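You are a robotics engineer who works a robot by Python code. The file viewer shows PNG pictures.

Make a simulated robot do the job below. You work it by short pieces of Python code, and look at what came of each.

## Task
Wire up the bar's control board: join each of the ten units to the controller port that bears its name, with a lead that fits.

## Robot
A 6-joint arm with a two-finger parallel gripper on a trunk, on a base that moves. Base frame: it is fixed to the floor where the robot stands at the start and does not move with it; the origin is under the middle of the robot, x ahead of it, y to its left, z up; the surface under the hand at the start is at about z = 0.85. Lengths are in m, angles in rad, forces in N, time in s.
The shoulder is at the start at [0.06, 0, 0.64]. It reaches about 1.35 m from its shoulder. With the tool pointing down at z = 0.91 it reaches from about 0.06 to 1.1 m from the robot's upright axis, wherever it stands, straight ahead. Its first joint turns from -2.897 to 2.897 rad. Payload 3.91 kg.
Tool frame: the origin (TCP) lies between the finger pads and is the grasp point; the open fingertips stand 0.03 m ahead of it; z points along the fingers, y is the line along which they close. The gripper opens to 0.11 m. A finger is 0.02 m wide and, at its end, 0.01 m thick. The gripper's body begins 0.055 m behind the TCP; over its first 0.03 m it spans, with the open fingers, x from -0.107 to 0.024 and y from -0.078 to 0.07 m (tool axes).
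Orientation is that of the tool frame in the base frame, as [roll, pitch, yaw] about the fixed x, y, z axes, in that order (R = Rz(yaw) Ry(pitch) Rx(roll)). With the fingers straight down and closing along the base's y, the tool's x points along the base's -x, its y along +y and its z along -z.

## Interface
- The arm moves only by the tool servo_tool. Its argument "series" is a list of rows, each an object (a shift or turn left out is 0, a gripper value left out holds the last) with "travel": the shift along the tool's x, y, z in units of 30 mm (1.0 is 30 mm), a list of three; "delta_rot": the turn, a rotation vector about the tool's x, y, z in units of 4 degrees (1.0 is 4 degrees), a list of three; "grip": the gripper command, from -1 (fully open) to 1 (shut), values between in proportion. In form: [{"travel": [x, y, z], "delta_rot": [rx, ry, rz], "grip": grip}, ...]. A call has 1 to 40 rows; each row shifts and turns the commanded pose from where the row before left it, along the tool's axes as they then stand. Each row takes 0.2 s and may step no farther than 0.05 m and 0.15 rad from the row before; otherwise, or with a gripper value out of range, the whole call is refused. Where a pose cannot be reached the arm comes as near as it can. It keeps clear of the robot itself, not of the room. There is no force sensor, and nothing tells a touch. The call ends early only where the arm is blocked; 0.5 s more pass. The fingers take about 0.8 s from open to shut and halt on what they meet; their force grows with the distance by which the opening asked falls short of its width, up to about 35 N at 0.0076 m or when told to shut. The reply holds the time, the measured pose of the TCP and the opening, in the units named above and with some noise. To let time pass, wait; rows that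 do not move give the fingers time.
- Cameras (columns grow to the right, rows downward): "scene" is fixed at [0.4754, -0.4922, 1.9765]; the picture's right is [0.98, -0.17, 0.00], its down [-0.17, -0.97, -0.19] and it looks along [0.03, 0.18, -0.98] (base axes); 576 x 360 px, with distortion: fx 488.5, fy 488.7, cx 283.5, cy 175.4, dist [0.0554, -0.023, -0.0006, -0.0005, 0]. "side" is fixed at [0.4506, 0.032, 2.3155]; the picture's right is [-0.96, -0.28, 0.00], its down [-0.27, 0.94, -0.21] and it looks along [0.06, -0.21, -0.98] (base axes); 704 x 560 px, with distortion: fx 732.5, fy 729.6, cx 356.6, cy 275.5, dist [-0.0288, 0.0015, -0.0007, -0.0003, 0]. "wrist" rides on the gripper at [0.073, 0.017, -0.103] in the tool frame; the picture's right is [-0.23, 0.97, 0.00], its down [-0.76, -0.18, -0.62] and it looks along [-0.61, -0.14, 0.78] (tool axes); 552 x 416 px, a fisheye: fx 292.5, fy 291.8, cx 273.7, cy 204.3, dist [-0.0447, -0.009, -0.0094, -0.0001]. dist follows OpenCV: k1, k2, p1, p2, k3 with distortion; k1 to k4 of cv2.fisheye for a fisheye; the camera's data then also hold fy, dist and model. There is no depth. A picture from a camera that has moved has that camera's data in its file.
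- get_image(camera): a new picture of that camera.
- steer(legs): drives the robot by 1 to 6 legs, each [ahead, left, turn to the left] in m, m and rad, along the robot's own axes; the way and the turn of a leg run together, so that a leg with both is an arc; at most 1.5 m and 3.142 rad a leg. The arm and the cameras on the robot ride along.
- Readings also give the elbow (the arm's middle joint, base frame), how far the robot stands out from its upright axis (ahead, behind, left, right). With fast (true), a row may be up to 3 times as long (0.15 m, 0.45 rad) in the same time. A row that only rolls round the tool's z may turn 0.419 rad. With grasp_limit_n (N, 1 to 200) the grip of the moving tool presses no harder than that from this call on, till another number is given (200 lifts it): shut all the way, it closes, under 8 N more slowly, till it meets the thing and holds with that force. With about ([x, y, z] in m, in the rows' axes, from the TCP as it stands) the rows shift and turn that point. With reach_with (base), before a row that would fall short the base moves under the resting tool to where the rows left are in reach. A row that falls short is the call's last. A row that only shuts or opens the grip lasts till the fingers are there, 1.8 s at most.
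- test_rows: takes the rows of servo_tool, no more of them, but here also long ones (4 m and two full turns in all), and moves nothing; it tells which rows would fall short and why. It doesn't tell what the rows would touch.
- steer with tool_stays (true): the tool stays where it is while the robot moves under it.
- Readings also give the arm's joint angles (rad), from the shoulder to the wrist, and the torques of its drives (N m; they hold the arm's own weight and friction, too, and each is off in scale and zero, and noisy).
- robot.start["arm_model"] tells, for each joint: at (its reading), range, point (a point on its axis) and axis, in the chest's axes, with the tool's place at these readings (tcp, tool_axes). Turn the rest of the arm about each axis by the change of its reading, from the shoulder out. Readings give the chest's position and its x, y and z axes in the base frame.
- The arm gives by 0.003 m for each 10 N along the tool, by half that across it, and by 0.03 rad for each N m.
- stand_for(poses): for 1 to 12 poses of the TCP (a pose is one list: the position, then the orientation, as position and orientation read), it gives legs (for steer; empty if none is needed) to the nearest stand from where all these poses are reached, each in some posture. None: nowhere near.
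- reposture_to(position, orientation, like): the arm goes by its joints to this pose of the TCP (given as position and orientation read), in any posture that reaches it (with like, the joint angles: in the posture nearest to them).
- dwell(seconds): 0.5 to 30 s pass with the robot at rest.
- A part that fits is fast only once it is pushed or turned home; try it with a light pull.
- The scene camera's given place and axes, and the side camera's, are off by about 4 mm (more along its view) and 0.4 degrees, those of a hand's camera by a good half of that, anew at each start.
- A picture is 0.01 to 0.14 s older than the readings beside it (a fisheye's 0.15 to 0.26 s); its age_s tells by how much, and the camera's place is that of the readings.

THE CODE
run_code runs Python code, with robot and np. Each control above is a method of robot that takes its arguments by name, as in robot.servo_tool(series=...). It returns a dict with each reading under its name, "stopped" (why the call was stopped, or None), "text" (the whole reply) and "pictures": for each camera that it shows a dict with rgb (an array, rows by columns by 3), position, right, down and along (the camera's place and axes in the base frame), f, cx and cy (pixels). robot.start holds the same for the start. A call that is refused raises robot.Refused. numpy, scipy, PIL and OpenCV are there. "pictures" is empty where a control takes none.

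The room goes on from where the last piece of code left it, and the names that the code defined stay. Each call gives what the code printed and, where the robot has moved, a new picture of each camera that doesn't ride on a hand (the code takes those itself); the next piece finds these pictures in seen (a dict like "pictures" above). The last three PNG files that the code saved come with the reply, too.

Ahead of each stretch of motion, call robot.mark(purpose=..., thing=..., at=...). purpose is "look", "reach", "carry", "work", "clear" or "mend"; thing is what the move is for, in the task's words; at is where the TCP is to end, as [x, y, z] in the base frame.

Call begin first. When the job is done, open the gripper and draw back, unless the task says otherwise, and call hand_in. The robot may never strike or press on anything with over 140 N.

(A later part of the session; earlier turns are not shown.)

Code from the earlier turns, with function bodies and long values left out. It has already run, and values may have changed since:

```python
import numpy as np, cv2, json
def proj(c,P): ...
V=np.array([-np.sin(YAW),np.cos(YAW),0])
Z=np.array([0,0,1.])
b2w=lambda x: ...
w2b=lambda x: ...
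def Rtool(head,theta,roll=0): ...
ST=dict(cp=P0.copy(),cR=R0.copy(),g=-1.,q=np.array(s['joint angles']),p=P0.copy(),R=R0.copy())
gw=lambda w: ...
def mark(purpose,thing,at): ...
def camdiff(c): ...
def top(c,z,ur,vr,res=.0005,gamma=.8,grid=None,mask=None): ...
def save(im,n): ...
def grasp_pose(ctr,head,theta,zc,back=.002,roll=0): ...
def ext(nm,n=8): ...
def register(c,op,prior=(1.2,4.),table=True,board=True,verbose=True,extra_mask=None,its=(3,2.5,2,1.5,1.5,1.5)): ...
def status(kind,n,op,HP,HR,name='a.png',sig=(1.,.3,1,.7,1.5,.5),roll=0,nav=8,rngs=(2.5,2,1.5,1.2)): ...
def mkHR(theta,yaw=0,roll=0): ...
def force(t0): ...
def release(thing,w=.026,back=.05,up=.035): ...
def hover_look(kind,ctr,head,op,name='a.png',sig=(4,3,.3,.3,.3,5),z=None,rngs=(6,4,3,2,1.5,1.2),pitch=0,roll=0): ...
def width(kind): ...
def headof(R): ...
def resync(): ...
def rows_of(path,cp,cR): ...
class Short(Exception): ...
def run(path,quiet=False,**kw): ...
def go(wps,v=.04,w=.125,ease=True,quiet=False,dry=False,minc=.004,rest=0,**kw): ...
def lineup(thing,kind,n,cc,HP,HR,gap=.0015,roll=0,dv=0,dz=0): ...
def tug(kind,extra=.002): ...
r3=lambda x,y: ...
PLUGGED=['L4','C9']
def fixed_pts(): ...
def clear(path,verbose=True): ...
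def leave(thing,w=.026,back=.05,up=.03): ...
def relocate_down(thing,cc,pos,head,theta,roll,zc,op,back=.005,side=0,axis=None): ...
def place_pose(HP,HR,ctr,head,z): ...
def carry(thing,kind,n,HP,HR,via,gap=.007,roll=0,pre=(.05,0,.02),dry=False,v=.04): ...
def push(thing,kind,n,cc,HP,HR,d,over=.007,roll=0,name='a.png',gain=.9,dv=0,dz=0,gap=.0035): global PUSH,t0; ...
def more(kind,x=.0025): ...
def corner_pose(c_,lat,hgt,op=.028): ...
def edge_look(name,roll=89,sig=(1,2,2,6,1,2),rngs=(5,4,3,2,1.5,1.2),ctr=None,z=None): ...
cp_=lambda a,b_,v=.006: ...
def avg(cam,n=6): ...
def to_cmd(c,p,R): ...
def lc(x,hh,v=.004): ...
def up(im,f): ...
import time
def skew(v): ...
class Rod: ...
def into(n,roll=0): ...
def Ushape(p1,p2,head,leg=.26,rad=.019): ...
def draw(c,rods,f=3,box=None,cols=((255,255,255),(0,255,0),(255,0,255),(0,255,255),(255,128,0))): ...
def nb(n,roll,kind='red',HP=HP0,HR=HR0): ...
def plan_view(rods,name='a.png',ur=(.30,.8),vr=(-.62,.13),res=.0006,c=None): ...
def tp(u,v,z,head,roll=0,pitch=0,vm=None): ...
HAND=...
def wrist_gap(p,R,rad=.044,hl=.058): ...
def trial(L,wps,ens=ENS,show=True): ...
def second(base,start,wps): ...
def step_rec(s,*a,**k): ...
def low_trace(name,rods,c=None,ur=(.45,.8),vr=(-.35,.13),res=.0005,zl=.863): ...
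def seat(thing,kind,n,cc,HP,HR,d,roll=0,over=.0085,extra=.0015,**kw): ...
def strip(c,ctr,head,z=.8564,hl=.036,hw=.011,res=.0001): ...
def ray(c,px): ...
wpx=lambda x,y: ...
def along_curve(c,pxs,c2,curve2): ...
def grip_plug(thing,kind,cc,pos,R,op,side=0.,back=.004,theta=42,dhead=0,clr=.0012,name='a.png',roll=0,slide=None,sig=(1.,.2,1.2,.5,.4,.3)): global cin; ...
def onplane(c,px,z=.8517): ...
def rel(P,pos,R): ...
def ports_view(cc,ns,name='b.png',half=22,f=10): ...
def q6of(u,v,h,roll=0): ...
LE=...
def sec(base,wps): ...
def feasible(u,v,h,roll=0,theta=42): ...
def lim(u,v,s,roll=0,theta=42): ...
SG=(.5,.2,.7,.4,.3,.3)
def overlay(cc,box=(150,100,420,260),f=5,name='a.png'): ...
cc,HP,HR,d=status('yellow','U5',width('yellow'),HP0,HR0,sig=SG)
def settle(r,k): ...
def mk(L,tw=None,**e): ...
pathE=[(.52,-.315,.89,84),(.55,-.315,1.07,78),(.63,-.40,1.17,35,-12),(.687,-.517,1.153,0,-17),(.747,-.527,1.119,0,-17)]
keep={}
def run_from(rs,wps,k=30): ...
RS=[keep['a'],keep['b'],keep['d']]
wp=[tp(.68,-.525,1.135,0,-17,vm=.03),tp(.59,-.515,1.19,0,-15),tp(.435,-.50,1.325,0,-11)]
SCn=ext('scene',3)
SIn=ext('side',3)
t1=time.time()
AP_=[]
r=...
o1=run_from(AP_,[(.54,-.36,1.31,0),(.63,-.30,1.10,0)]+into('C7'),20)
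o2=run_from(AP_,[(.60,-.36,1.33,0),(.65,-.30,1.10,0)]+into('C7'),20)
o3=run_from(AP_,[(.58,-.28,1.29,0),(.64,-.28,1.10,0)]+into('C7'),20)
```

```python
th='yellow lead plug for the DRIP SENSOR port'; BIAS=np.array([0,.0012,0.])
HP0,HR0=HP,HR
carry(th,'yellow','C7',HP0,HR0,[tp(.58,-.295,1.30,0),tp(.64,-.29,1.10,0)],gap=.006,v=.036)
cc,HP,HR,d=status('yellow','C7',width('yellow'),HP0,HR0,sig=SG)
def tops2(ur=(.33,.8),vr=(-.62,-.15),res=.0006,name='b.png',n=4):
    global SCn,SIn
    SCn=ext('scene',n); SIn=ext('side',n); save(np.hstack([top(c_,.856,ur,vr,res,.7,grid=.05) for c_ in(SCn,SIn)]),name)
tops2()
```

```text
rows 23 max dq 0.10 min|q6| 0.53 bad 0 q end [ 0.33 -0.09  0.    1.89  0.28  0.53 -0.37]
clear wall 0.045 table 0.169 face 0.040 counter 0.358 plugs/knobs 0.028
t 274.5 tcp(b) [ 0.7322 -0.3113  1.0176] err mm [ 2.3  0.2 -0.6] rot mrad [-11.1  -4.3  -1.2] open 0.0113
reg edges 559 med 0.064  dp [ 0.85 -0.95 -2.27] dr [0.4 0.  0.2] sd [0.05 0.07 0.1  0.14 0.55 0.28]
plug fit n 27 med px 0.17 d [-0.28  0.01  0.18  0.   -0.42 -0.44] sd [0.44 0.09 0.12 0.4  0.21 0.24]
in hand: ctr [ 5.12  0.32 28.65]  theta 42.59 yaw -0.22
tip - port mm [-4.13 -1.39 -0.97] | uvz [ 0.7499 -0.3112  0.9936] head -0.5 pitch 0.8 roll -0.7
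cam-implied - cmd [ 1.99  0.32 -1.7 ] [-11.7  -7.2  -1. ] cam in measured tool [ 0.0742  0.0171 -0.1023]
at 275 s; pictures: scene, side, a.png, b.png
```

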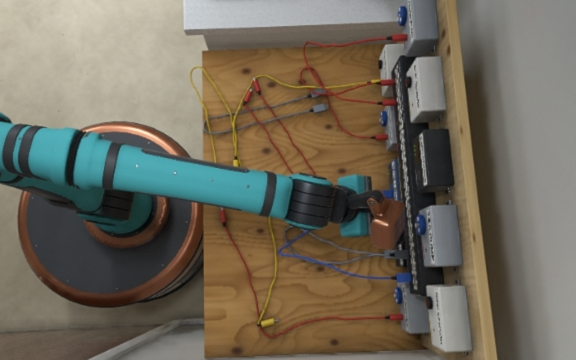

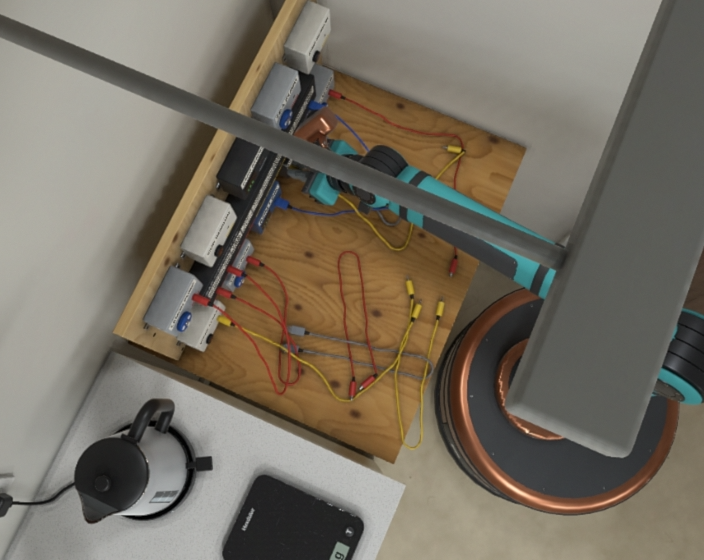

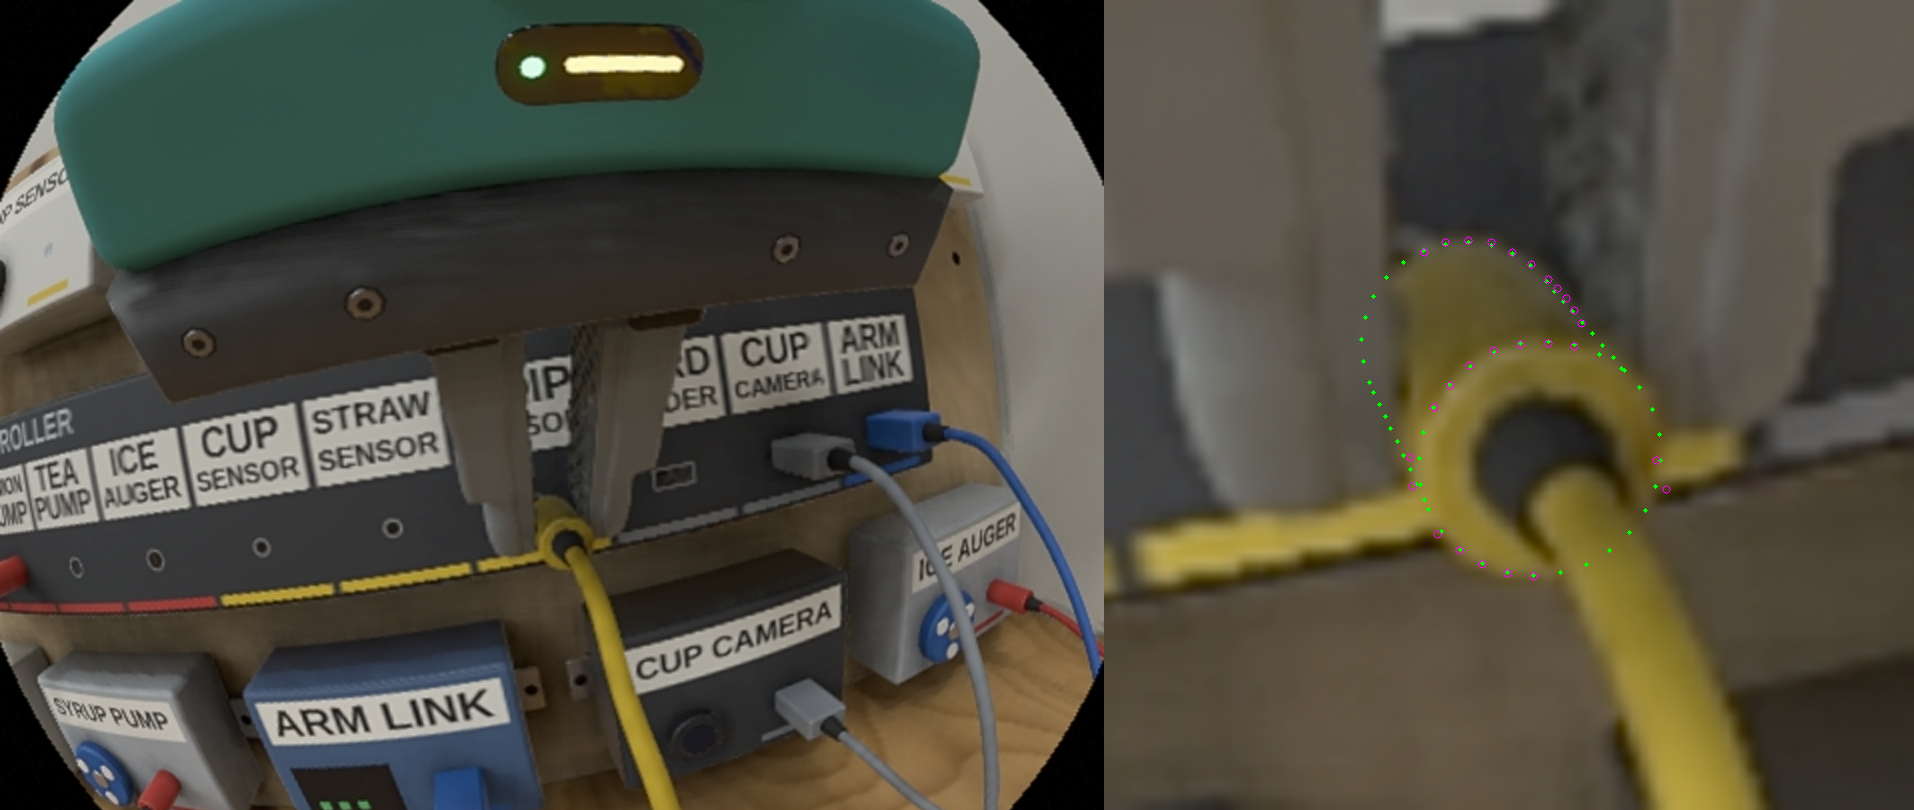

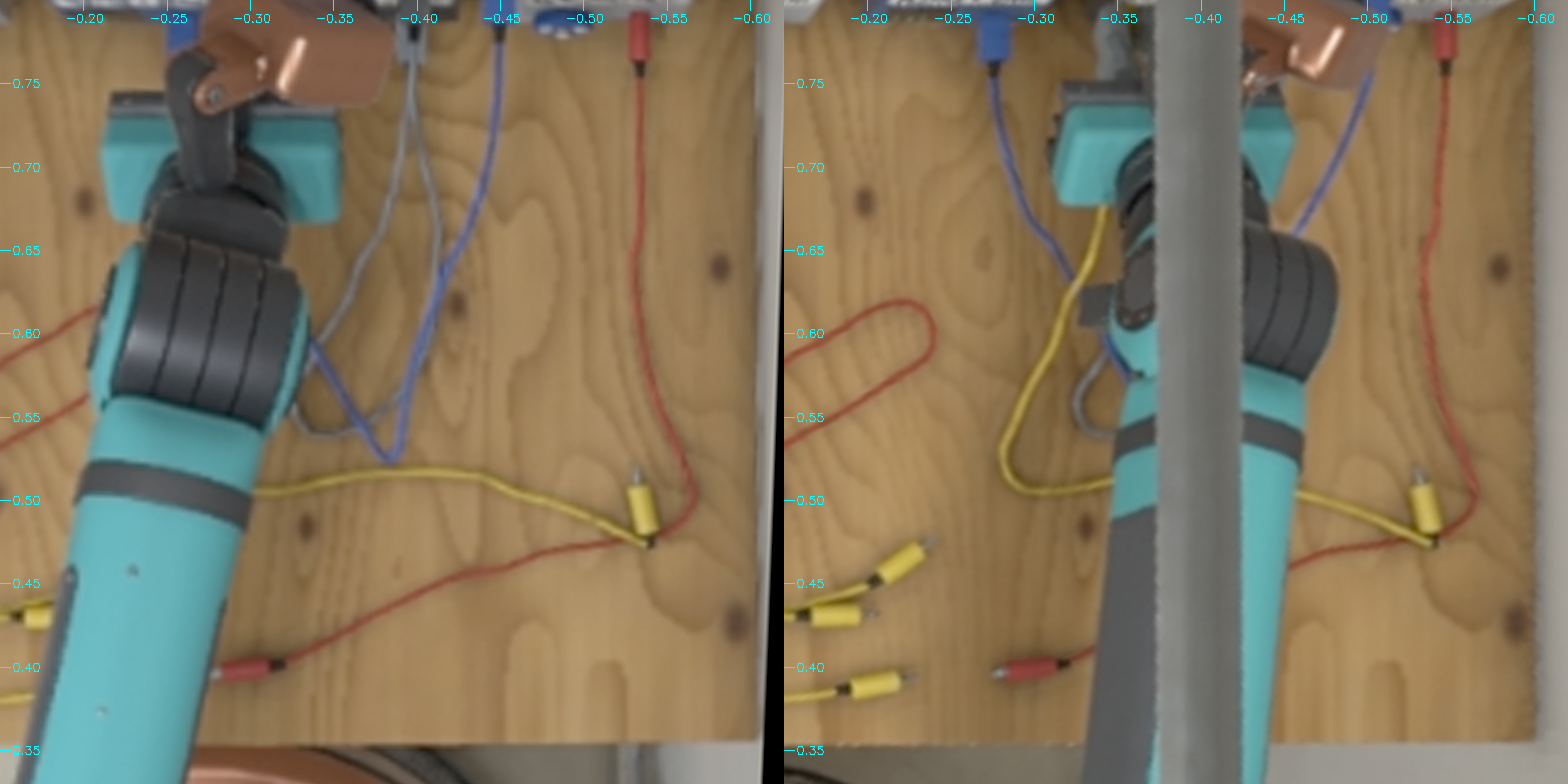

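```python
ok=seat(th,'yellow','C7',cc,HP,HR,d,over=.009,gap=.003); print(ok)
SCh=ext('scene',10); SIh=ext('side',10); save(np.hstack([top(c_,.856,(.42,.58),(-.62,-.36),.0003,.7,grid=.02) for c_ in(SCh,SIh)]),'b.png')
```

```text
reg edges 563 med 0.061  dp [-0.3  -0.09 -2.5 ] dr [-0.7 -1.7  1.9] sd [0.04 0.05 0.08 0.11 0.45 0.23]
plug fit n 28 med px 0.19 d [-0.21  0.03  0.03  0.   -0.39 -0.31] sd [0.38 0.08 0.11 0.4  0.25 0.24]
in hand: ctr [ 5.24  0.35 28.48]  theta 42.98 yaw -0.53
tip - port mm [14.62 -0.14  0.12] | uvz [ 0.7686 -0.31    0.995 ] head -0.3 pitch 0.2 roll 0.3
cam-implied - cmd [-6.13  0.27 -1.53] [-6.8 -4.8 -0.9] cam in measured tool [ 0.0745  0.0172 -0.1018]
body front to face mm -0.6  lag mm 8.1 force [17.  -0.4  2.4]
light pull: hand came back 0.2 mm force [-10.5  -0.9  -0.7]
True
at 278 s; pictures: scene, side, a.png, b.png
```

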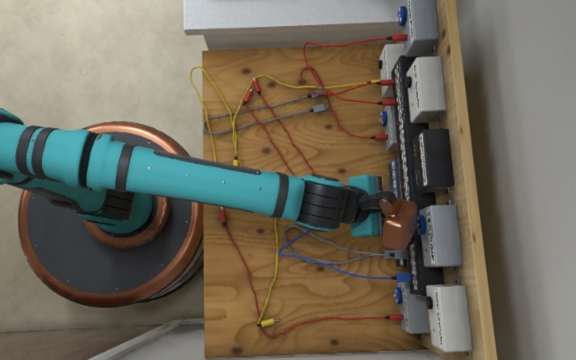

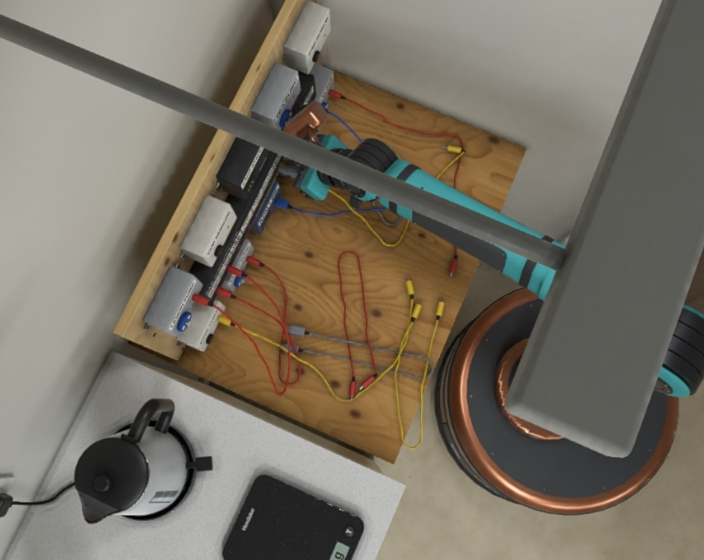

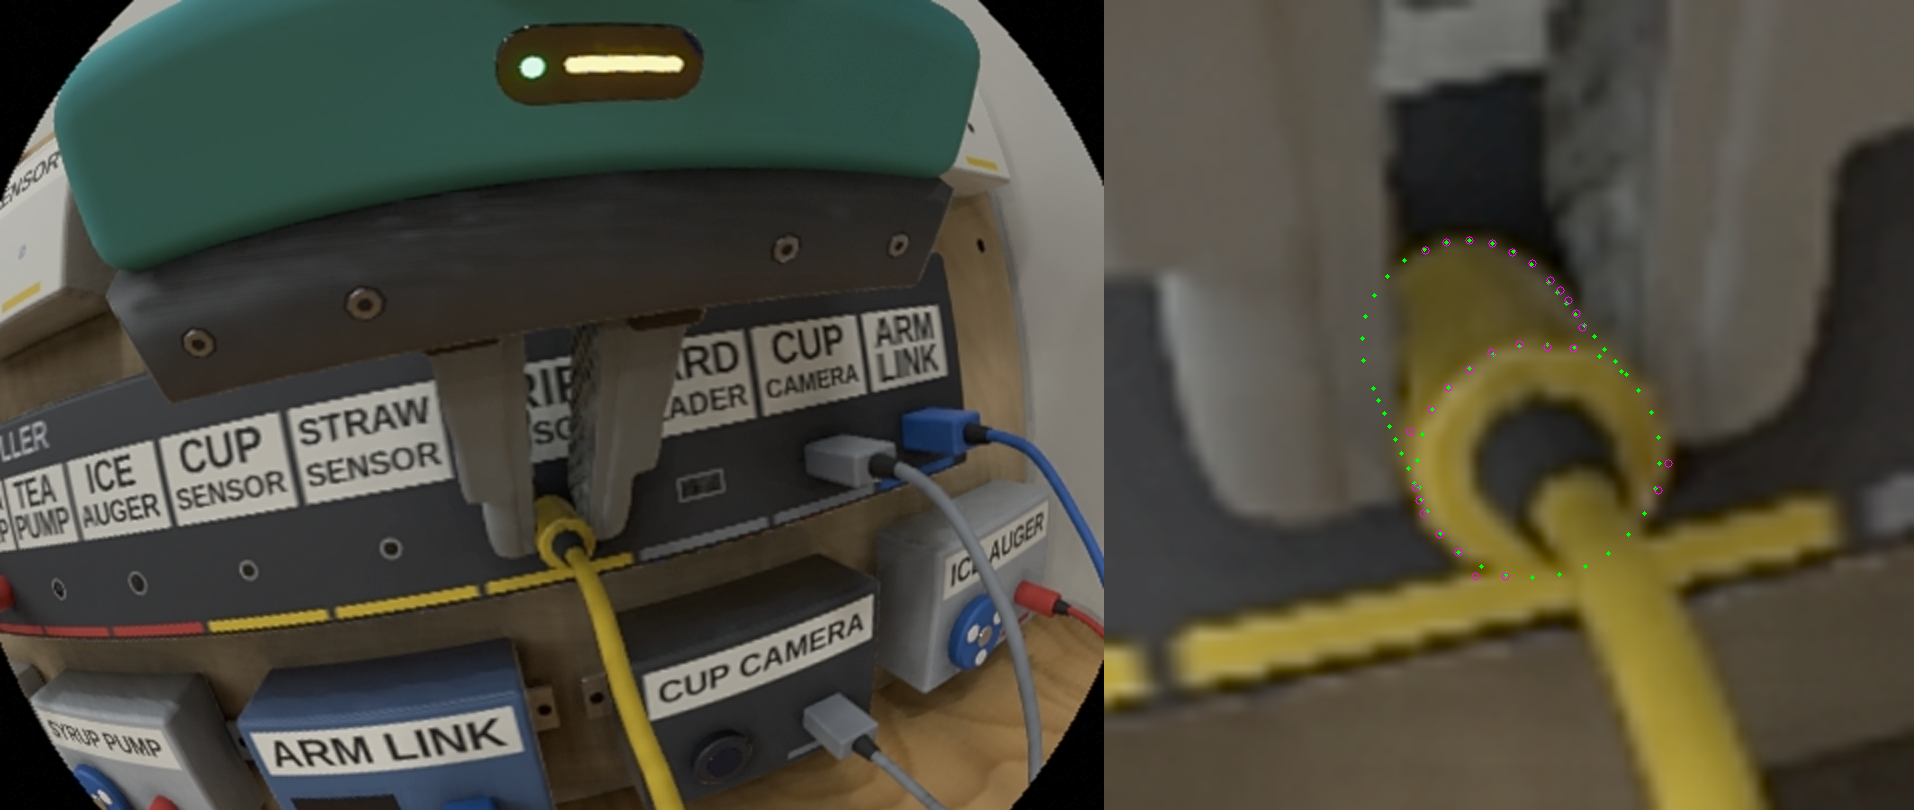

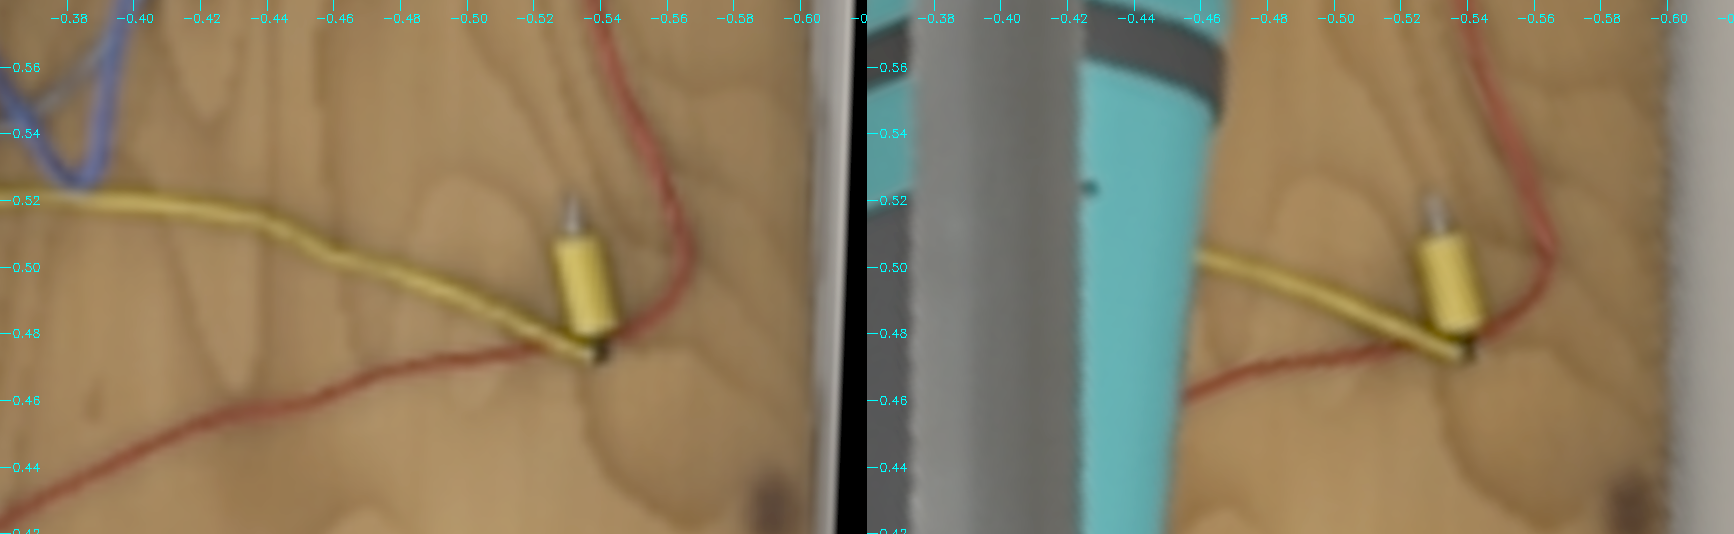

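```python
PLUGGED.append('C7')
def static_clear(p,R):
    Q=w2b(p+HAND[:,:3]@R.T); r=HAND[:,3]; return round(float((Q[:,1]-r+.605).min()),4)
for h in(-20,-26,-32,-38):
    print(h,[static_clear(*grasp_pose((.495,-.534),h,42,.852,back=.003,roll=ro)) for ro in(0,-3,-6)])
```

```text
-20 [-0.0049, 0.0025, 0.0102]
-26 [0.0014, 0.0086, 0.0159]
-32 [0.0085, 0.0152, 0.0222]
-38 [0.0162, 0.0225, 0.0289]
at 278 s; pictures: none, as the robot has not moved
```

```python
leave('yellow lead plug in the DRIP SENSOR port',.021)
p,R=grasp_pose((.552,-.311),0,42,.853,back=0.)
mark('mend','yellow DRIP SENSOR lead whose free plug lies by the wall',p)
go([(b2w([.58,-.311,1.01]),R,gw(.002)),(p+Z*.05,R,None,.03)],rest=2)
c=avg('wrist',8); cc=register(c,.002,prior=(2,5)); camdiff(cc)
im=np.ascontiguousarray((255*(up(c['rgb'],2)/255.)**.8).astype(np.uint8))
for q in proj(cc,b2w([[.552,v_,.851] for v_ in(-.301,-.311,-.321)]+[[.565,v_,.868] for v_ in(-.301,-.321)])): cv2.circle(im,(int(q[0]*2+.5),int(q[1]*2+.5)),3,(0,255,0),-1)
save(im[::-1,::-1],'a.png'); tops2()
```

```text
opening 0.0214 t 278.5 None
rows 10 max dq 0.08 min|q6| 0.47 bad 0 q end [ 0.43 -0.39  0.    2.3   0.5   0.47 -0.66]
clear wall 0.202 table 0.081 face 0.072 counter 0.379 plugs/knobs 0.063
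t 282.1 tcp(b) [ 0.538  -0.3088  0.9284] err mm [ 1.6  2.2 -2.1] rot mrad [-9.  -6.3  1.2] open 0.0027
reg edges 46 med 0.116 wood 17200 ncc 0.77  dp [ 1.34 -1.33  0.76] dr [1.9 0.  4. ] sd [0.14 0.22 0.09 0.32 0.32 0.73]
cam-implied - cmd [ 2.24  0.66 -0.42] [-9.5 -9.7  5.7] cam in measured tool [ 0.0717  0.0148 -0.1035]
at 282 s; pictures: scene, side, a.png, b.png
```

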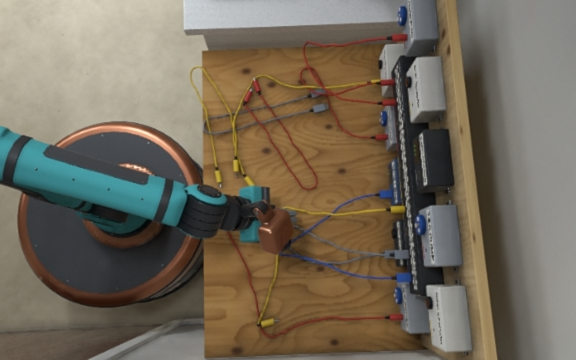

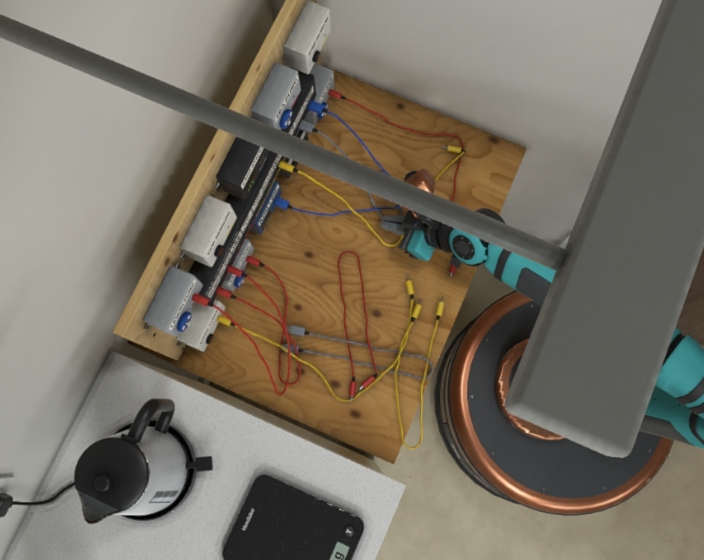

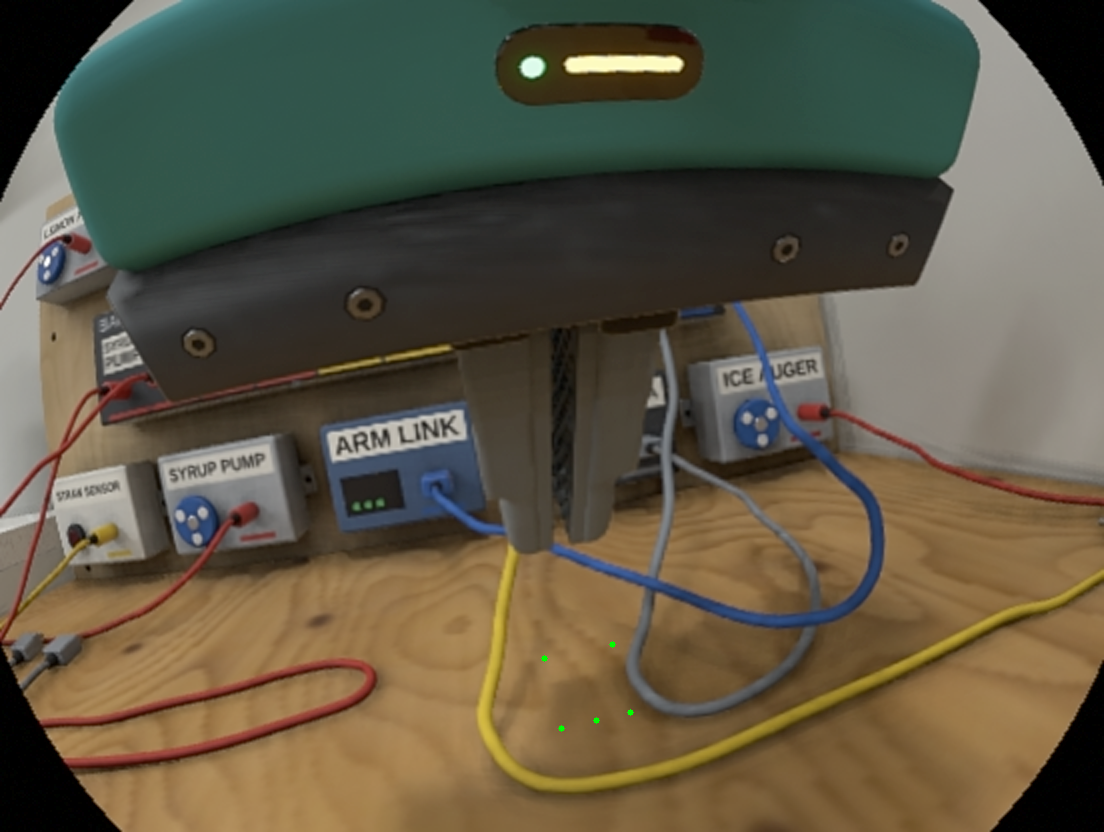

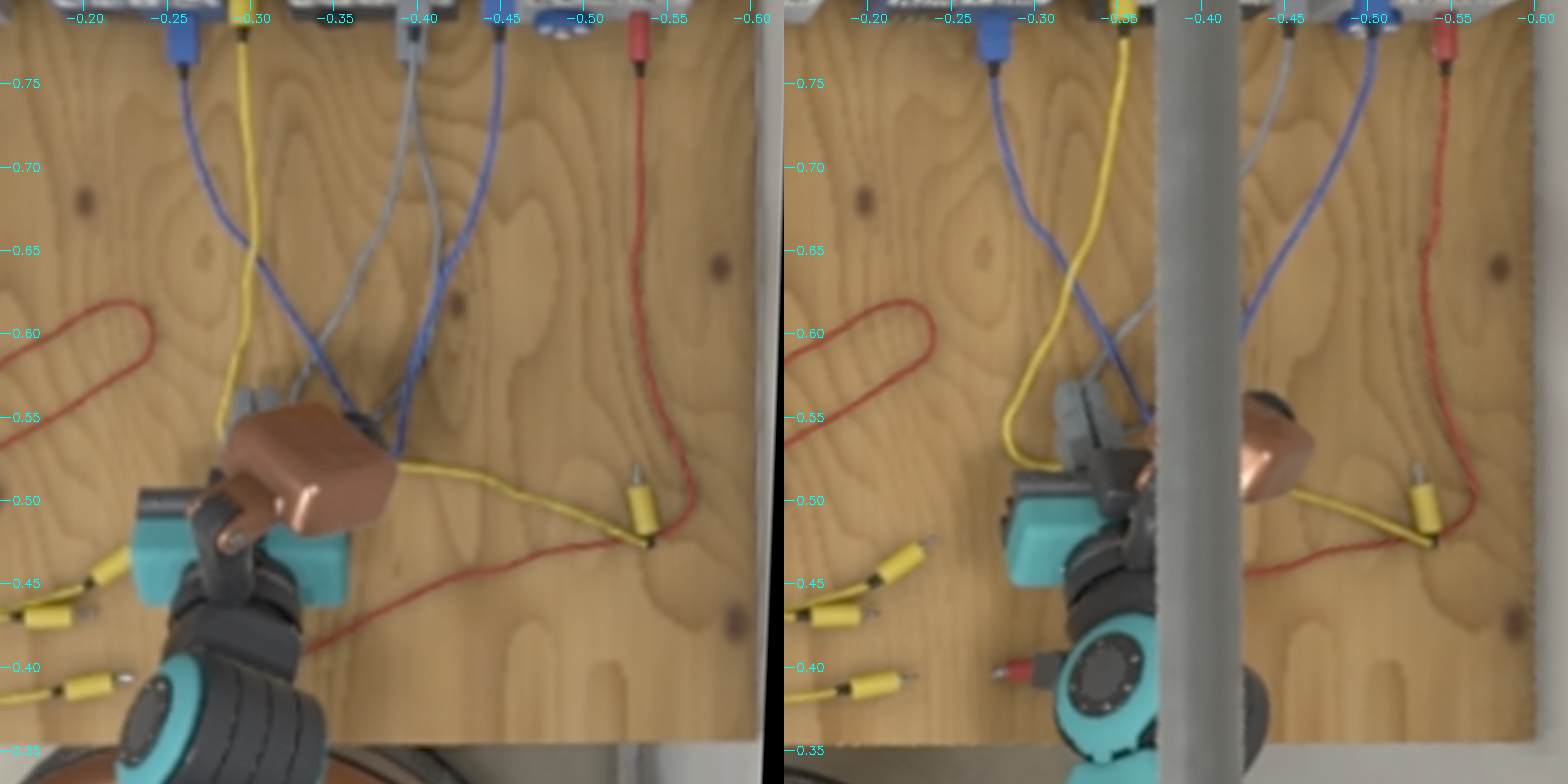

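```python
a,Ra=to_cmd(cc,*grasp_pose((.548,-.305),0,42,.8524,back=0.)); b_,_=to_cmd(cc,*grasp_pose((.542,-.216),0,42,.8524,back=0.))
mark('mend','yellow DRIP SENSOR lead whose free plug lies by the wall',b_)
go([(a+Z*.012,Ra,None,.025),(a+V*.004,Ra,None,.012),(a+V*.02,Ra,None,.015),(b_,Ra,None,.02)],rest=1); tops2()
```

```text
rows 10 max dq 0.16 min|q6| 0.32 bad 0 q end [ 0.16 -0.41  0.    2.41  0.07  0.32 -0.07]
clear wall 0.203 table 0.032 face 0.234 counter 0.285 plugs/knobs 0.199
t 284.6 tcp(b) [ 0.5265 -0.2177  0.8794] err mm [ 2.4 -1.  -0.9] rot mrad [-11.3  -9.9  -4.9] open 0.0027
at 285 s; pictures: scene, side, b.png
```

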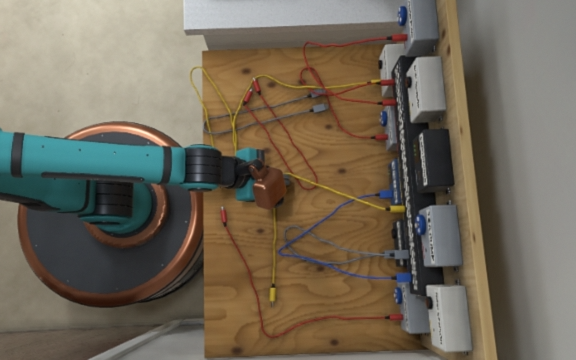

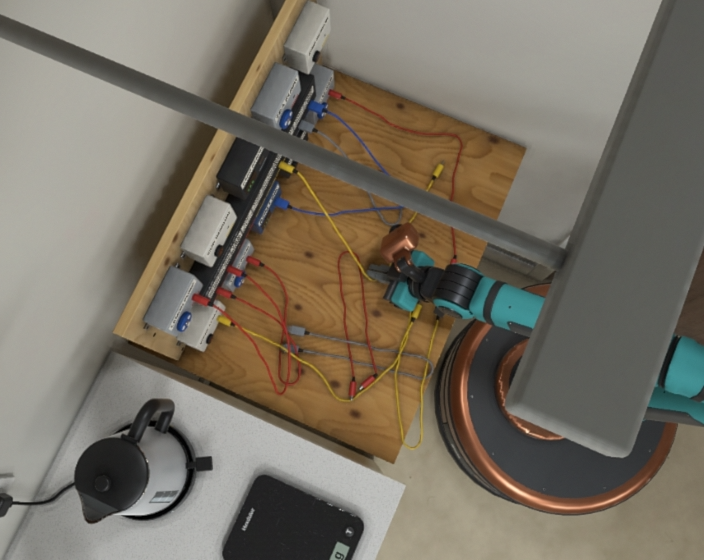

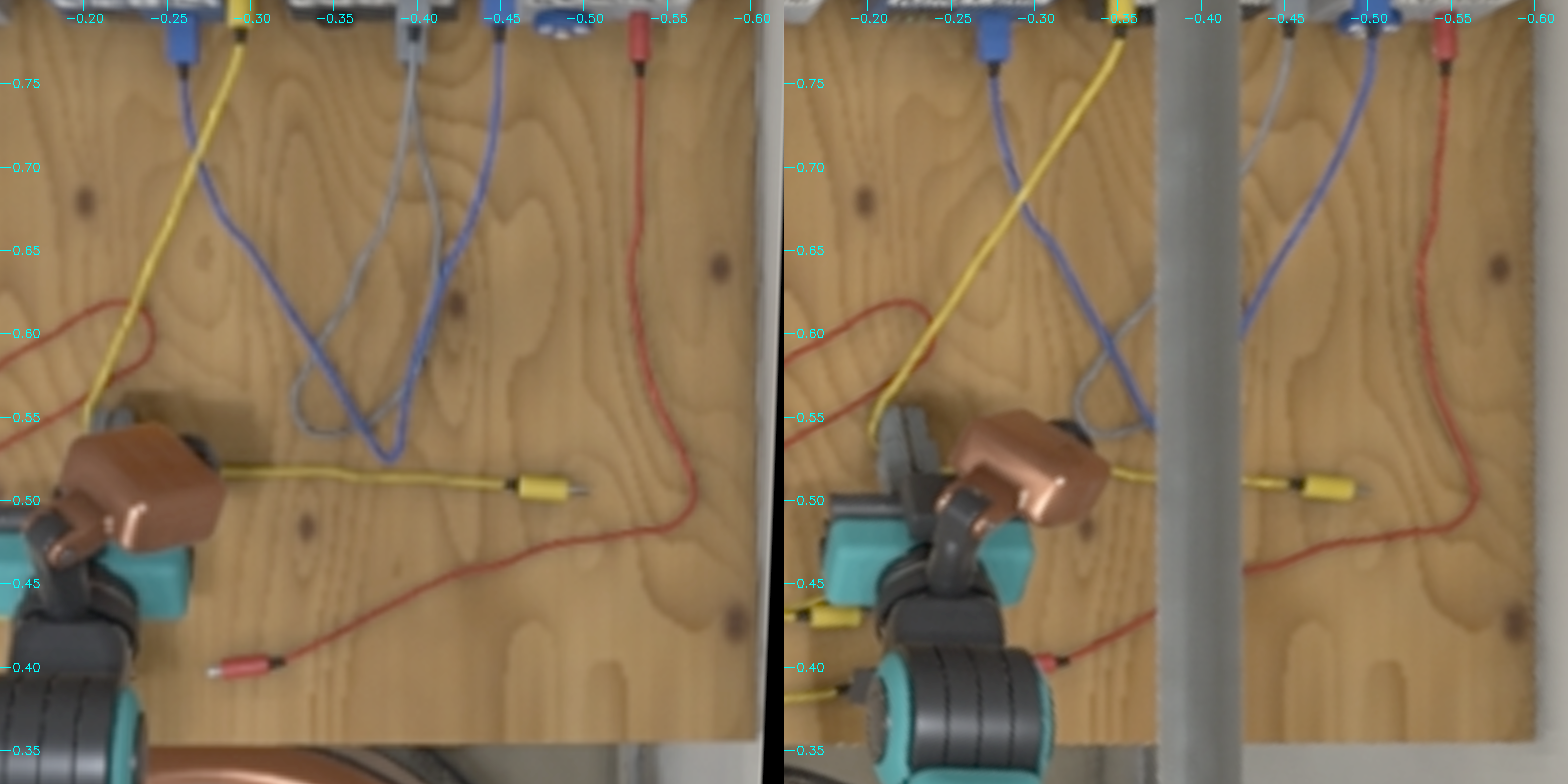

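```python
op=.024; th='yellow lead plug for the DRIP SENSOR unit'
p,R=grasp_pose((.507,-.476),-95,42,.851+.042,back=.004)
mark('reach',th,p-Z*.04)
wp=[(ST['cp']+b2w([0,-.012,.03]),None,None,.025),(b2w([.525,-.29,.975]),Rtool(-22,42),gw(op)),(b2w([.51,-.43,.965]),Rtool(-82,42),None),(p,R,None,.025)]
go(wp,rest=2)
tops2(); cc,pos,R=hover_look('yellow',(.507,-.476),-95,op,sig=(8,8,.3,.3,.3,8))
```

```text
rows 19 max dq 0.25 min|q6| 0.33 bad 0 q end [ 0.34 -0.14  0.    2.12 -0.9   1.22  1.81]
clear wall 0.141 table 0.034 face 0.193 counter 0.286 plugs/knobs 0.162
t 289.5 tcp(b) [ 0.5106 -0.4578  0.9193] err mm [ 1.9 -1.3 -1.2] rot mrad [-4.4 -2.   2. ] open 0.024
reg wood 7597 ncc 0.68  dp [-0.53 -0.31  0.13] dr [ 0.   2.6 -3.8] sd [0.38 0.25 0.23 1.2  0.75 1.3 ]
cam-implied - cmd [ 1.47 -0.45 -0.31] [-4.   0.4  3.1] cam in measured tool [ 0.0728  0.0163 -0.1042]
plug fit n 42 med px 0.33 d [ 1.65 -2.69  0.25 -0.   -0.   -1.1 ] sd [0.6  0.1  0.27 0.3  0.28 0.32]
uvz [ 0.5042 -0.4774  0.8565] head -96.1 pitch 0.0 roll 0.0
at 289 s; pictures: scene, side, b.png, a.png
```

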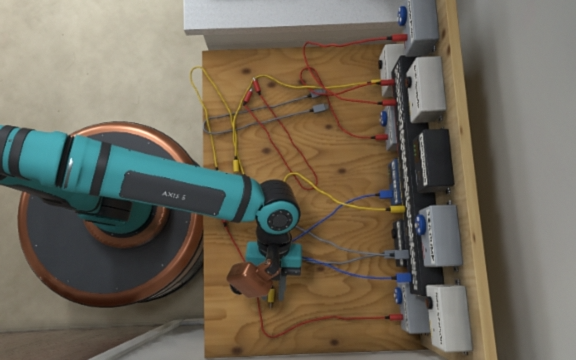

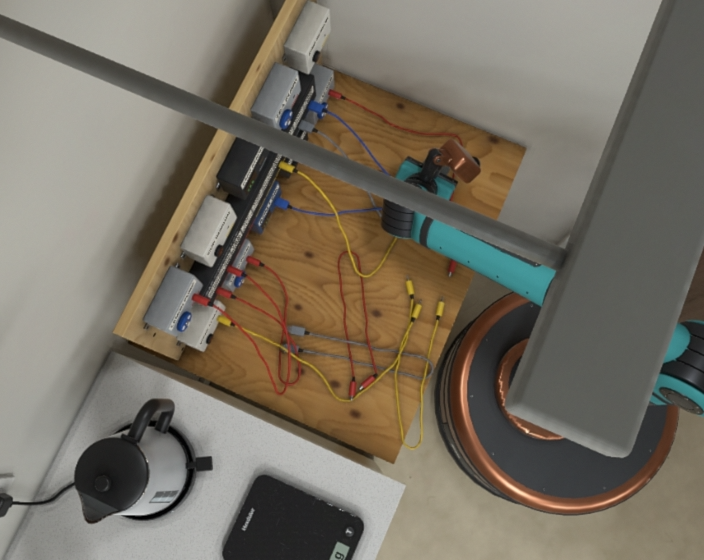

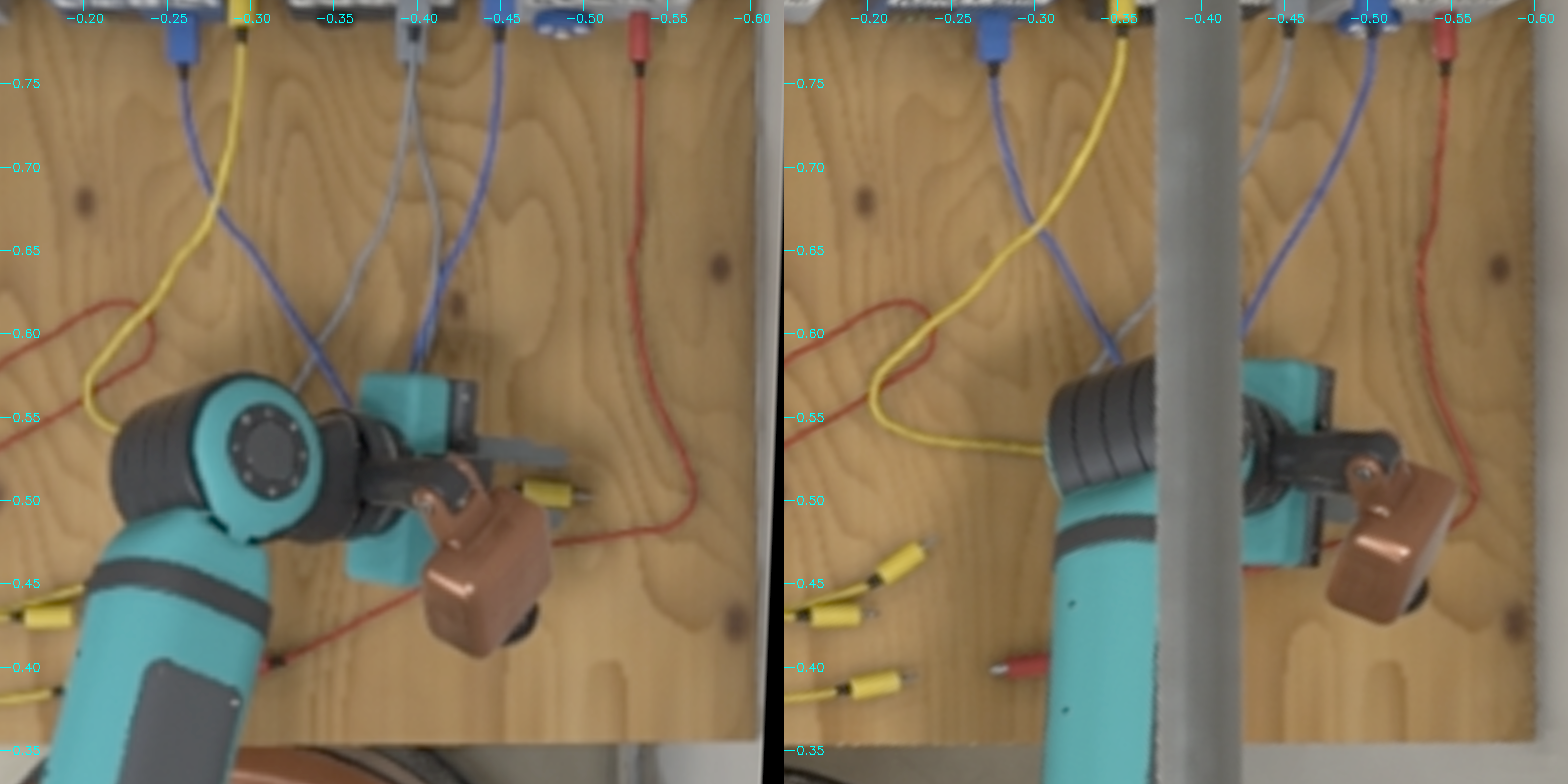

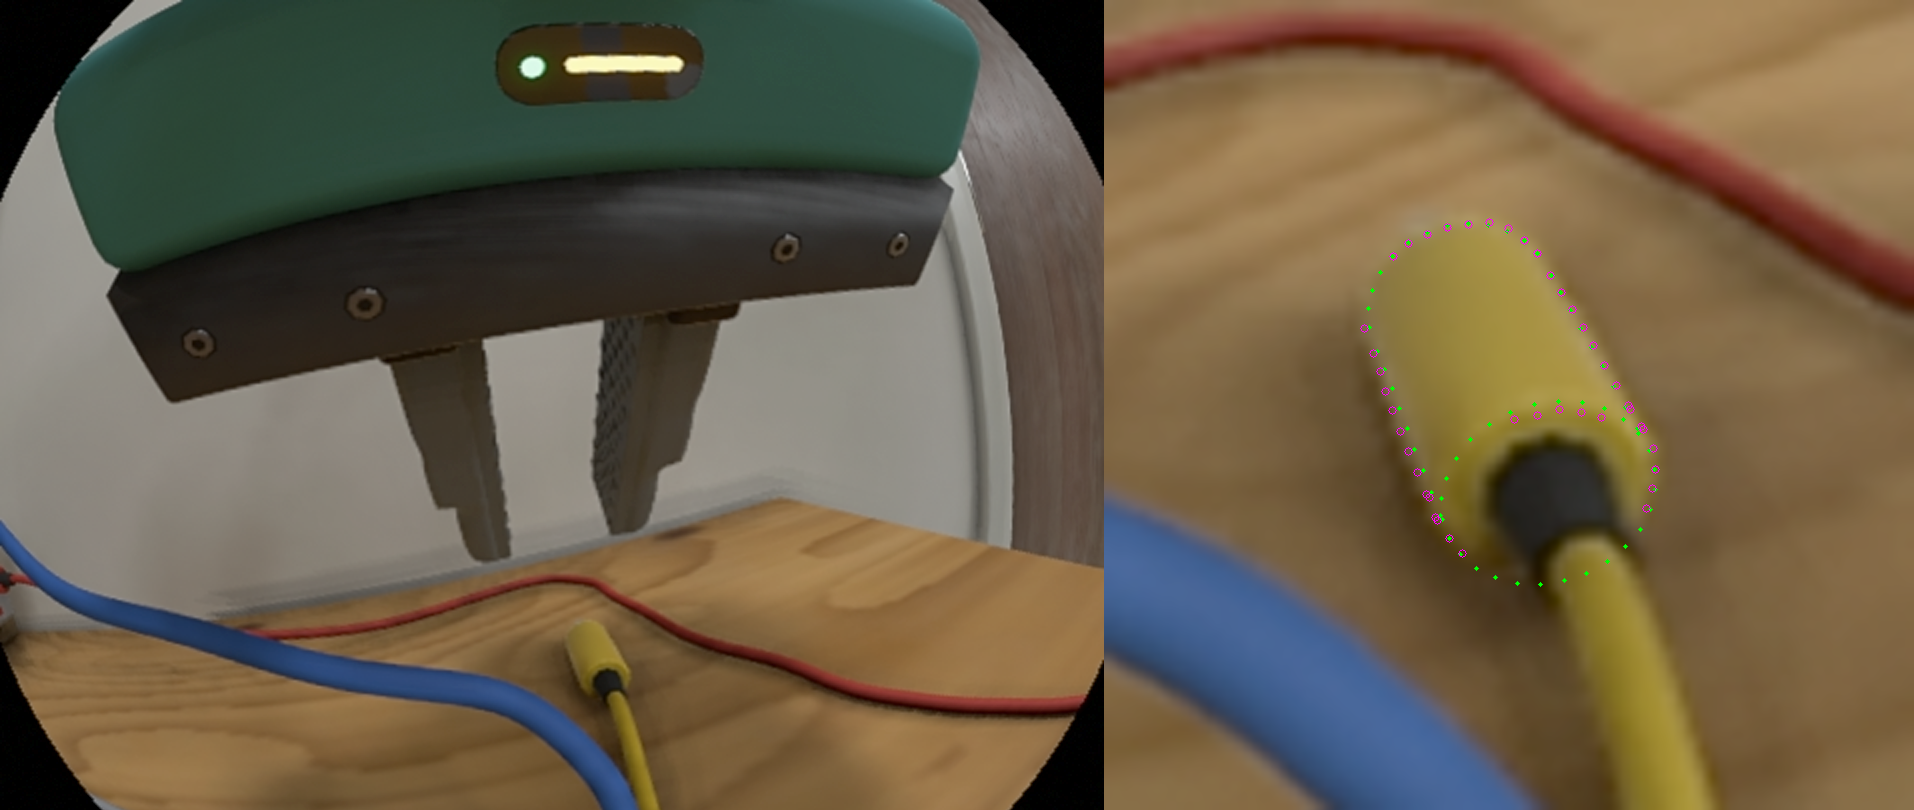

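```python
HP0,HR0=grip_plug(th,'yellow',cc,pos,R,op,back=.0035,dhead=.5,clr=.002)
via=[tp(.485,-.47,.92,-93,vm=.025),tp(.50,-.45,1.06,-55,-5),tp(.60,-.49,1.16,-12,-15)]
BIAS=np.array([0,.0012,0.])
carry(th,'yellow','U5',HP0,HR0,via,gap=.007,roll=-17,pre=(.055,.005,.025),v=.04,dry=True)
```

```text
opening 0.0117 t 291.2 None
plug fit n 21 med px 0.31 d [ 0.28  0.    1.33 -0.    0.29 -0.07] sd [0.77 0.13 0.19 0.5  0.28 0.26]
in hand: ctr [ 3.88  0.   29.57]  theta 41.81 yaw -0.07
expected [ 5.1  0.  30.3]
rows 24 max dq 0.24 min|q6| 0.71 bad 0 q end [ 0.62 -0.    0.    1.59  0.27  0.71 -0.74]
clear wall 0.030 table 0.033 face 0.043 counter 0.360 plugs/knobs 0.088
every row is in reach
at 291 s; pictures: scene, side, a.png
```

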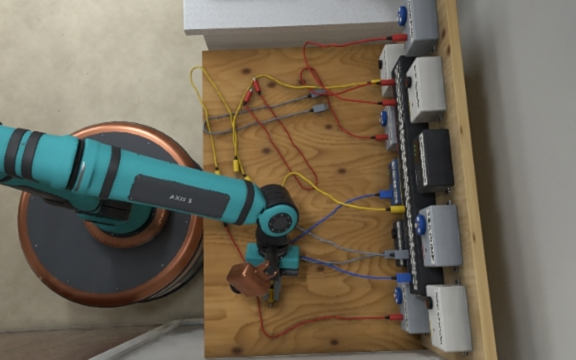

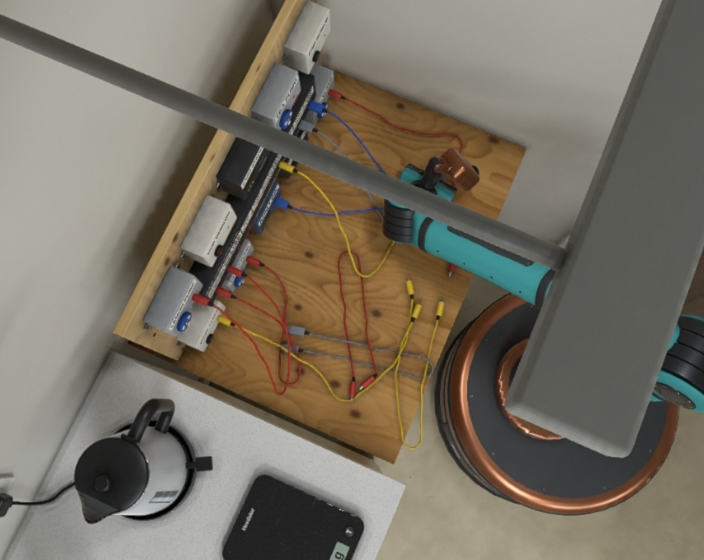

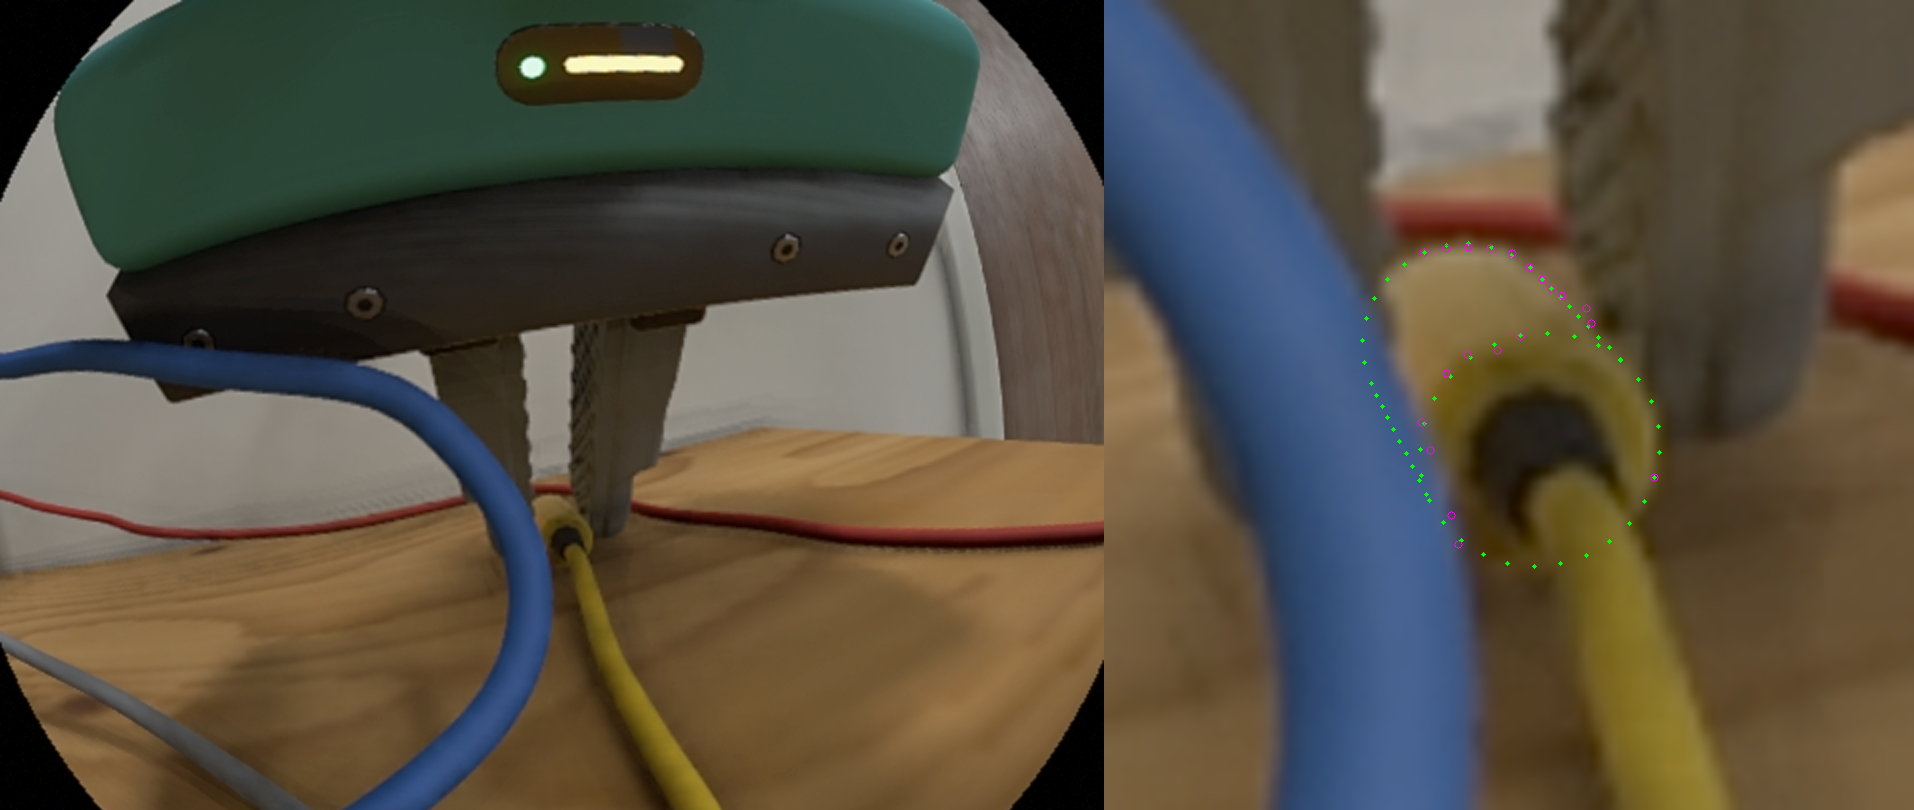

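```python
print(th, PLUGGED)
carry(th,'yellow','U5',HP0,HR0,via,gap=.007,roll=-17,pre=(.055,.005,.025),v=.04)
cc,HP,HR,d=status('yellow','U5',width('yellow'),HP0,HR0,sig=SG)
```

```text
yellow lead plug for the DRIP SENSOR unit ['L4', 'C9', 'C10', 'L3', 'C1', 'L2', 'L1', 'C2', 'U1', 'L5', 'C7']
rows 24 max dq 0.24 min|q6| 0.71 bad 0 q end [ 0.62 -0.    0.    1.59  0.27  0.71 -0.74]
clear wall 0.030 table 0.033 face 0.043 counter 0.360 plugs/knobs 0.088
t 296.1 tcp(b) [ 0.7263 -0.5226  1.1402] err mm [-1.2  0.6 -0. ] rot mrad [-7.3 -8.6 -6.4] open 0.0117
reg edges 146 med 0.088  dp [-1.04 -0.24 -1.15] dr [-0.6 -2.8 -1.9] sd [0.4  0.51 0.34 1.3  2.01 2.02]
plug fit n 22 med px 0.13 d [ 0.33  0.3  -0.41 -0.    0.25  0.03] sd [0.45 0.09 0.14 0.4  0.23 0.24]
in hand: ctr [ 3.97  0.3  30.09]  theta 41.57 yaw -0.05
tip - port mm [-8.84  1.21 -0.95] | uvz [ 0.7452 -0.5272  1.1175] head -0.3 pitch 0.3 roll -17.4
cam-implied - cmd [-2.36  2.67 -0.88] [ -7.8 -10.   -4.8] cam in measured tool [ 0.074   0.019  -0.1036]
at 296 s; pictures: scene, side, a.png
```

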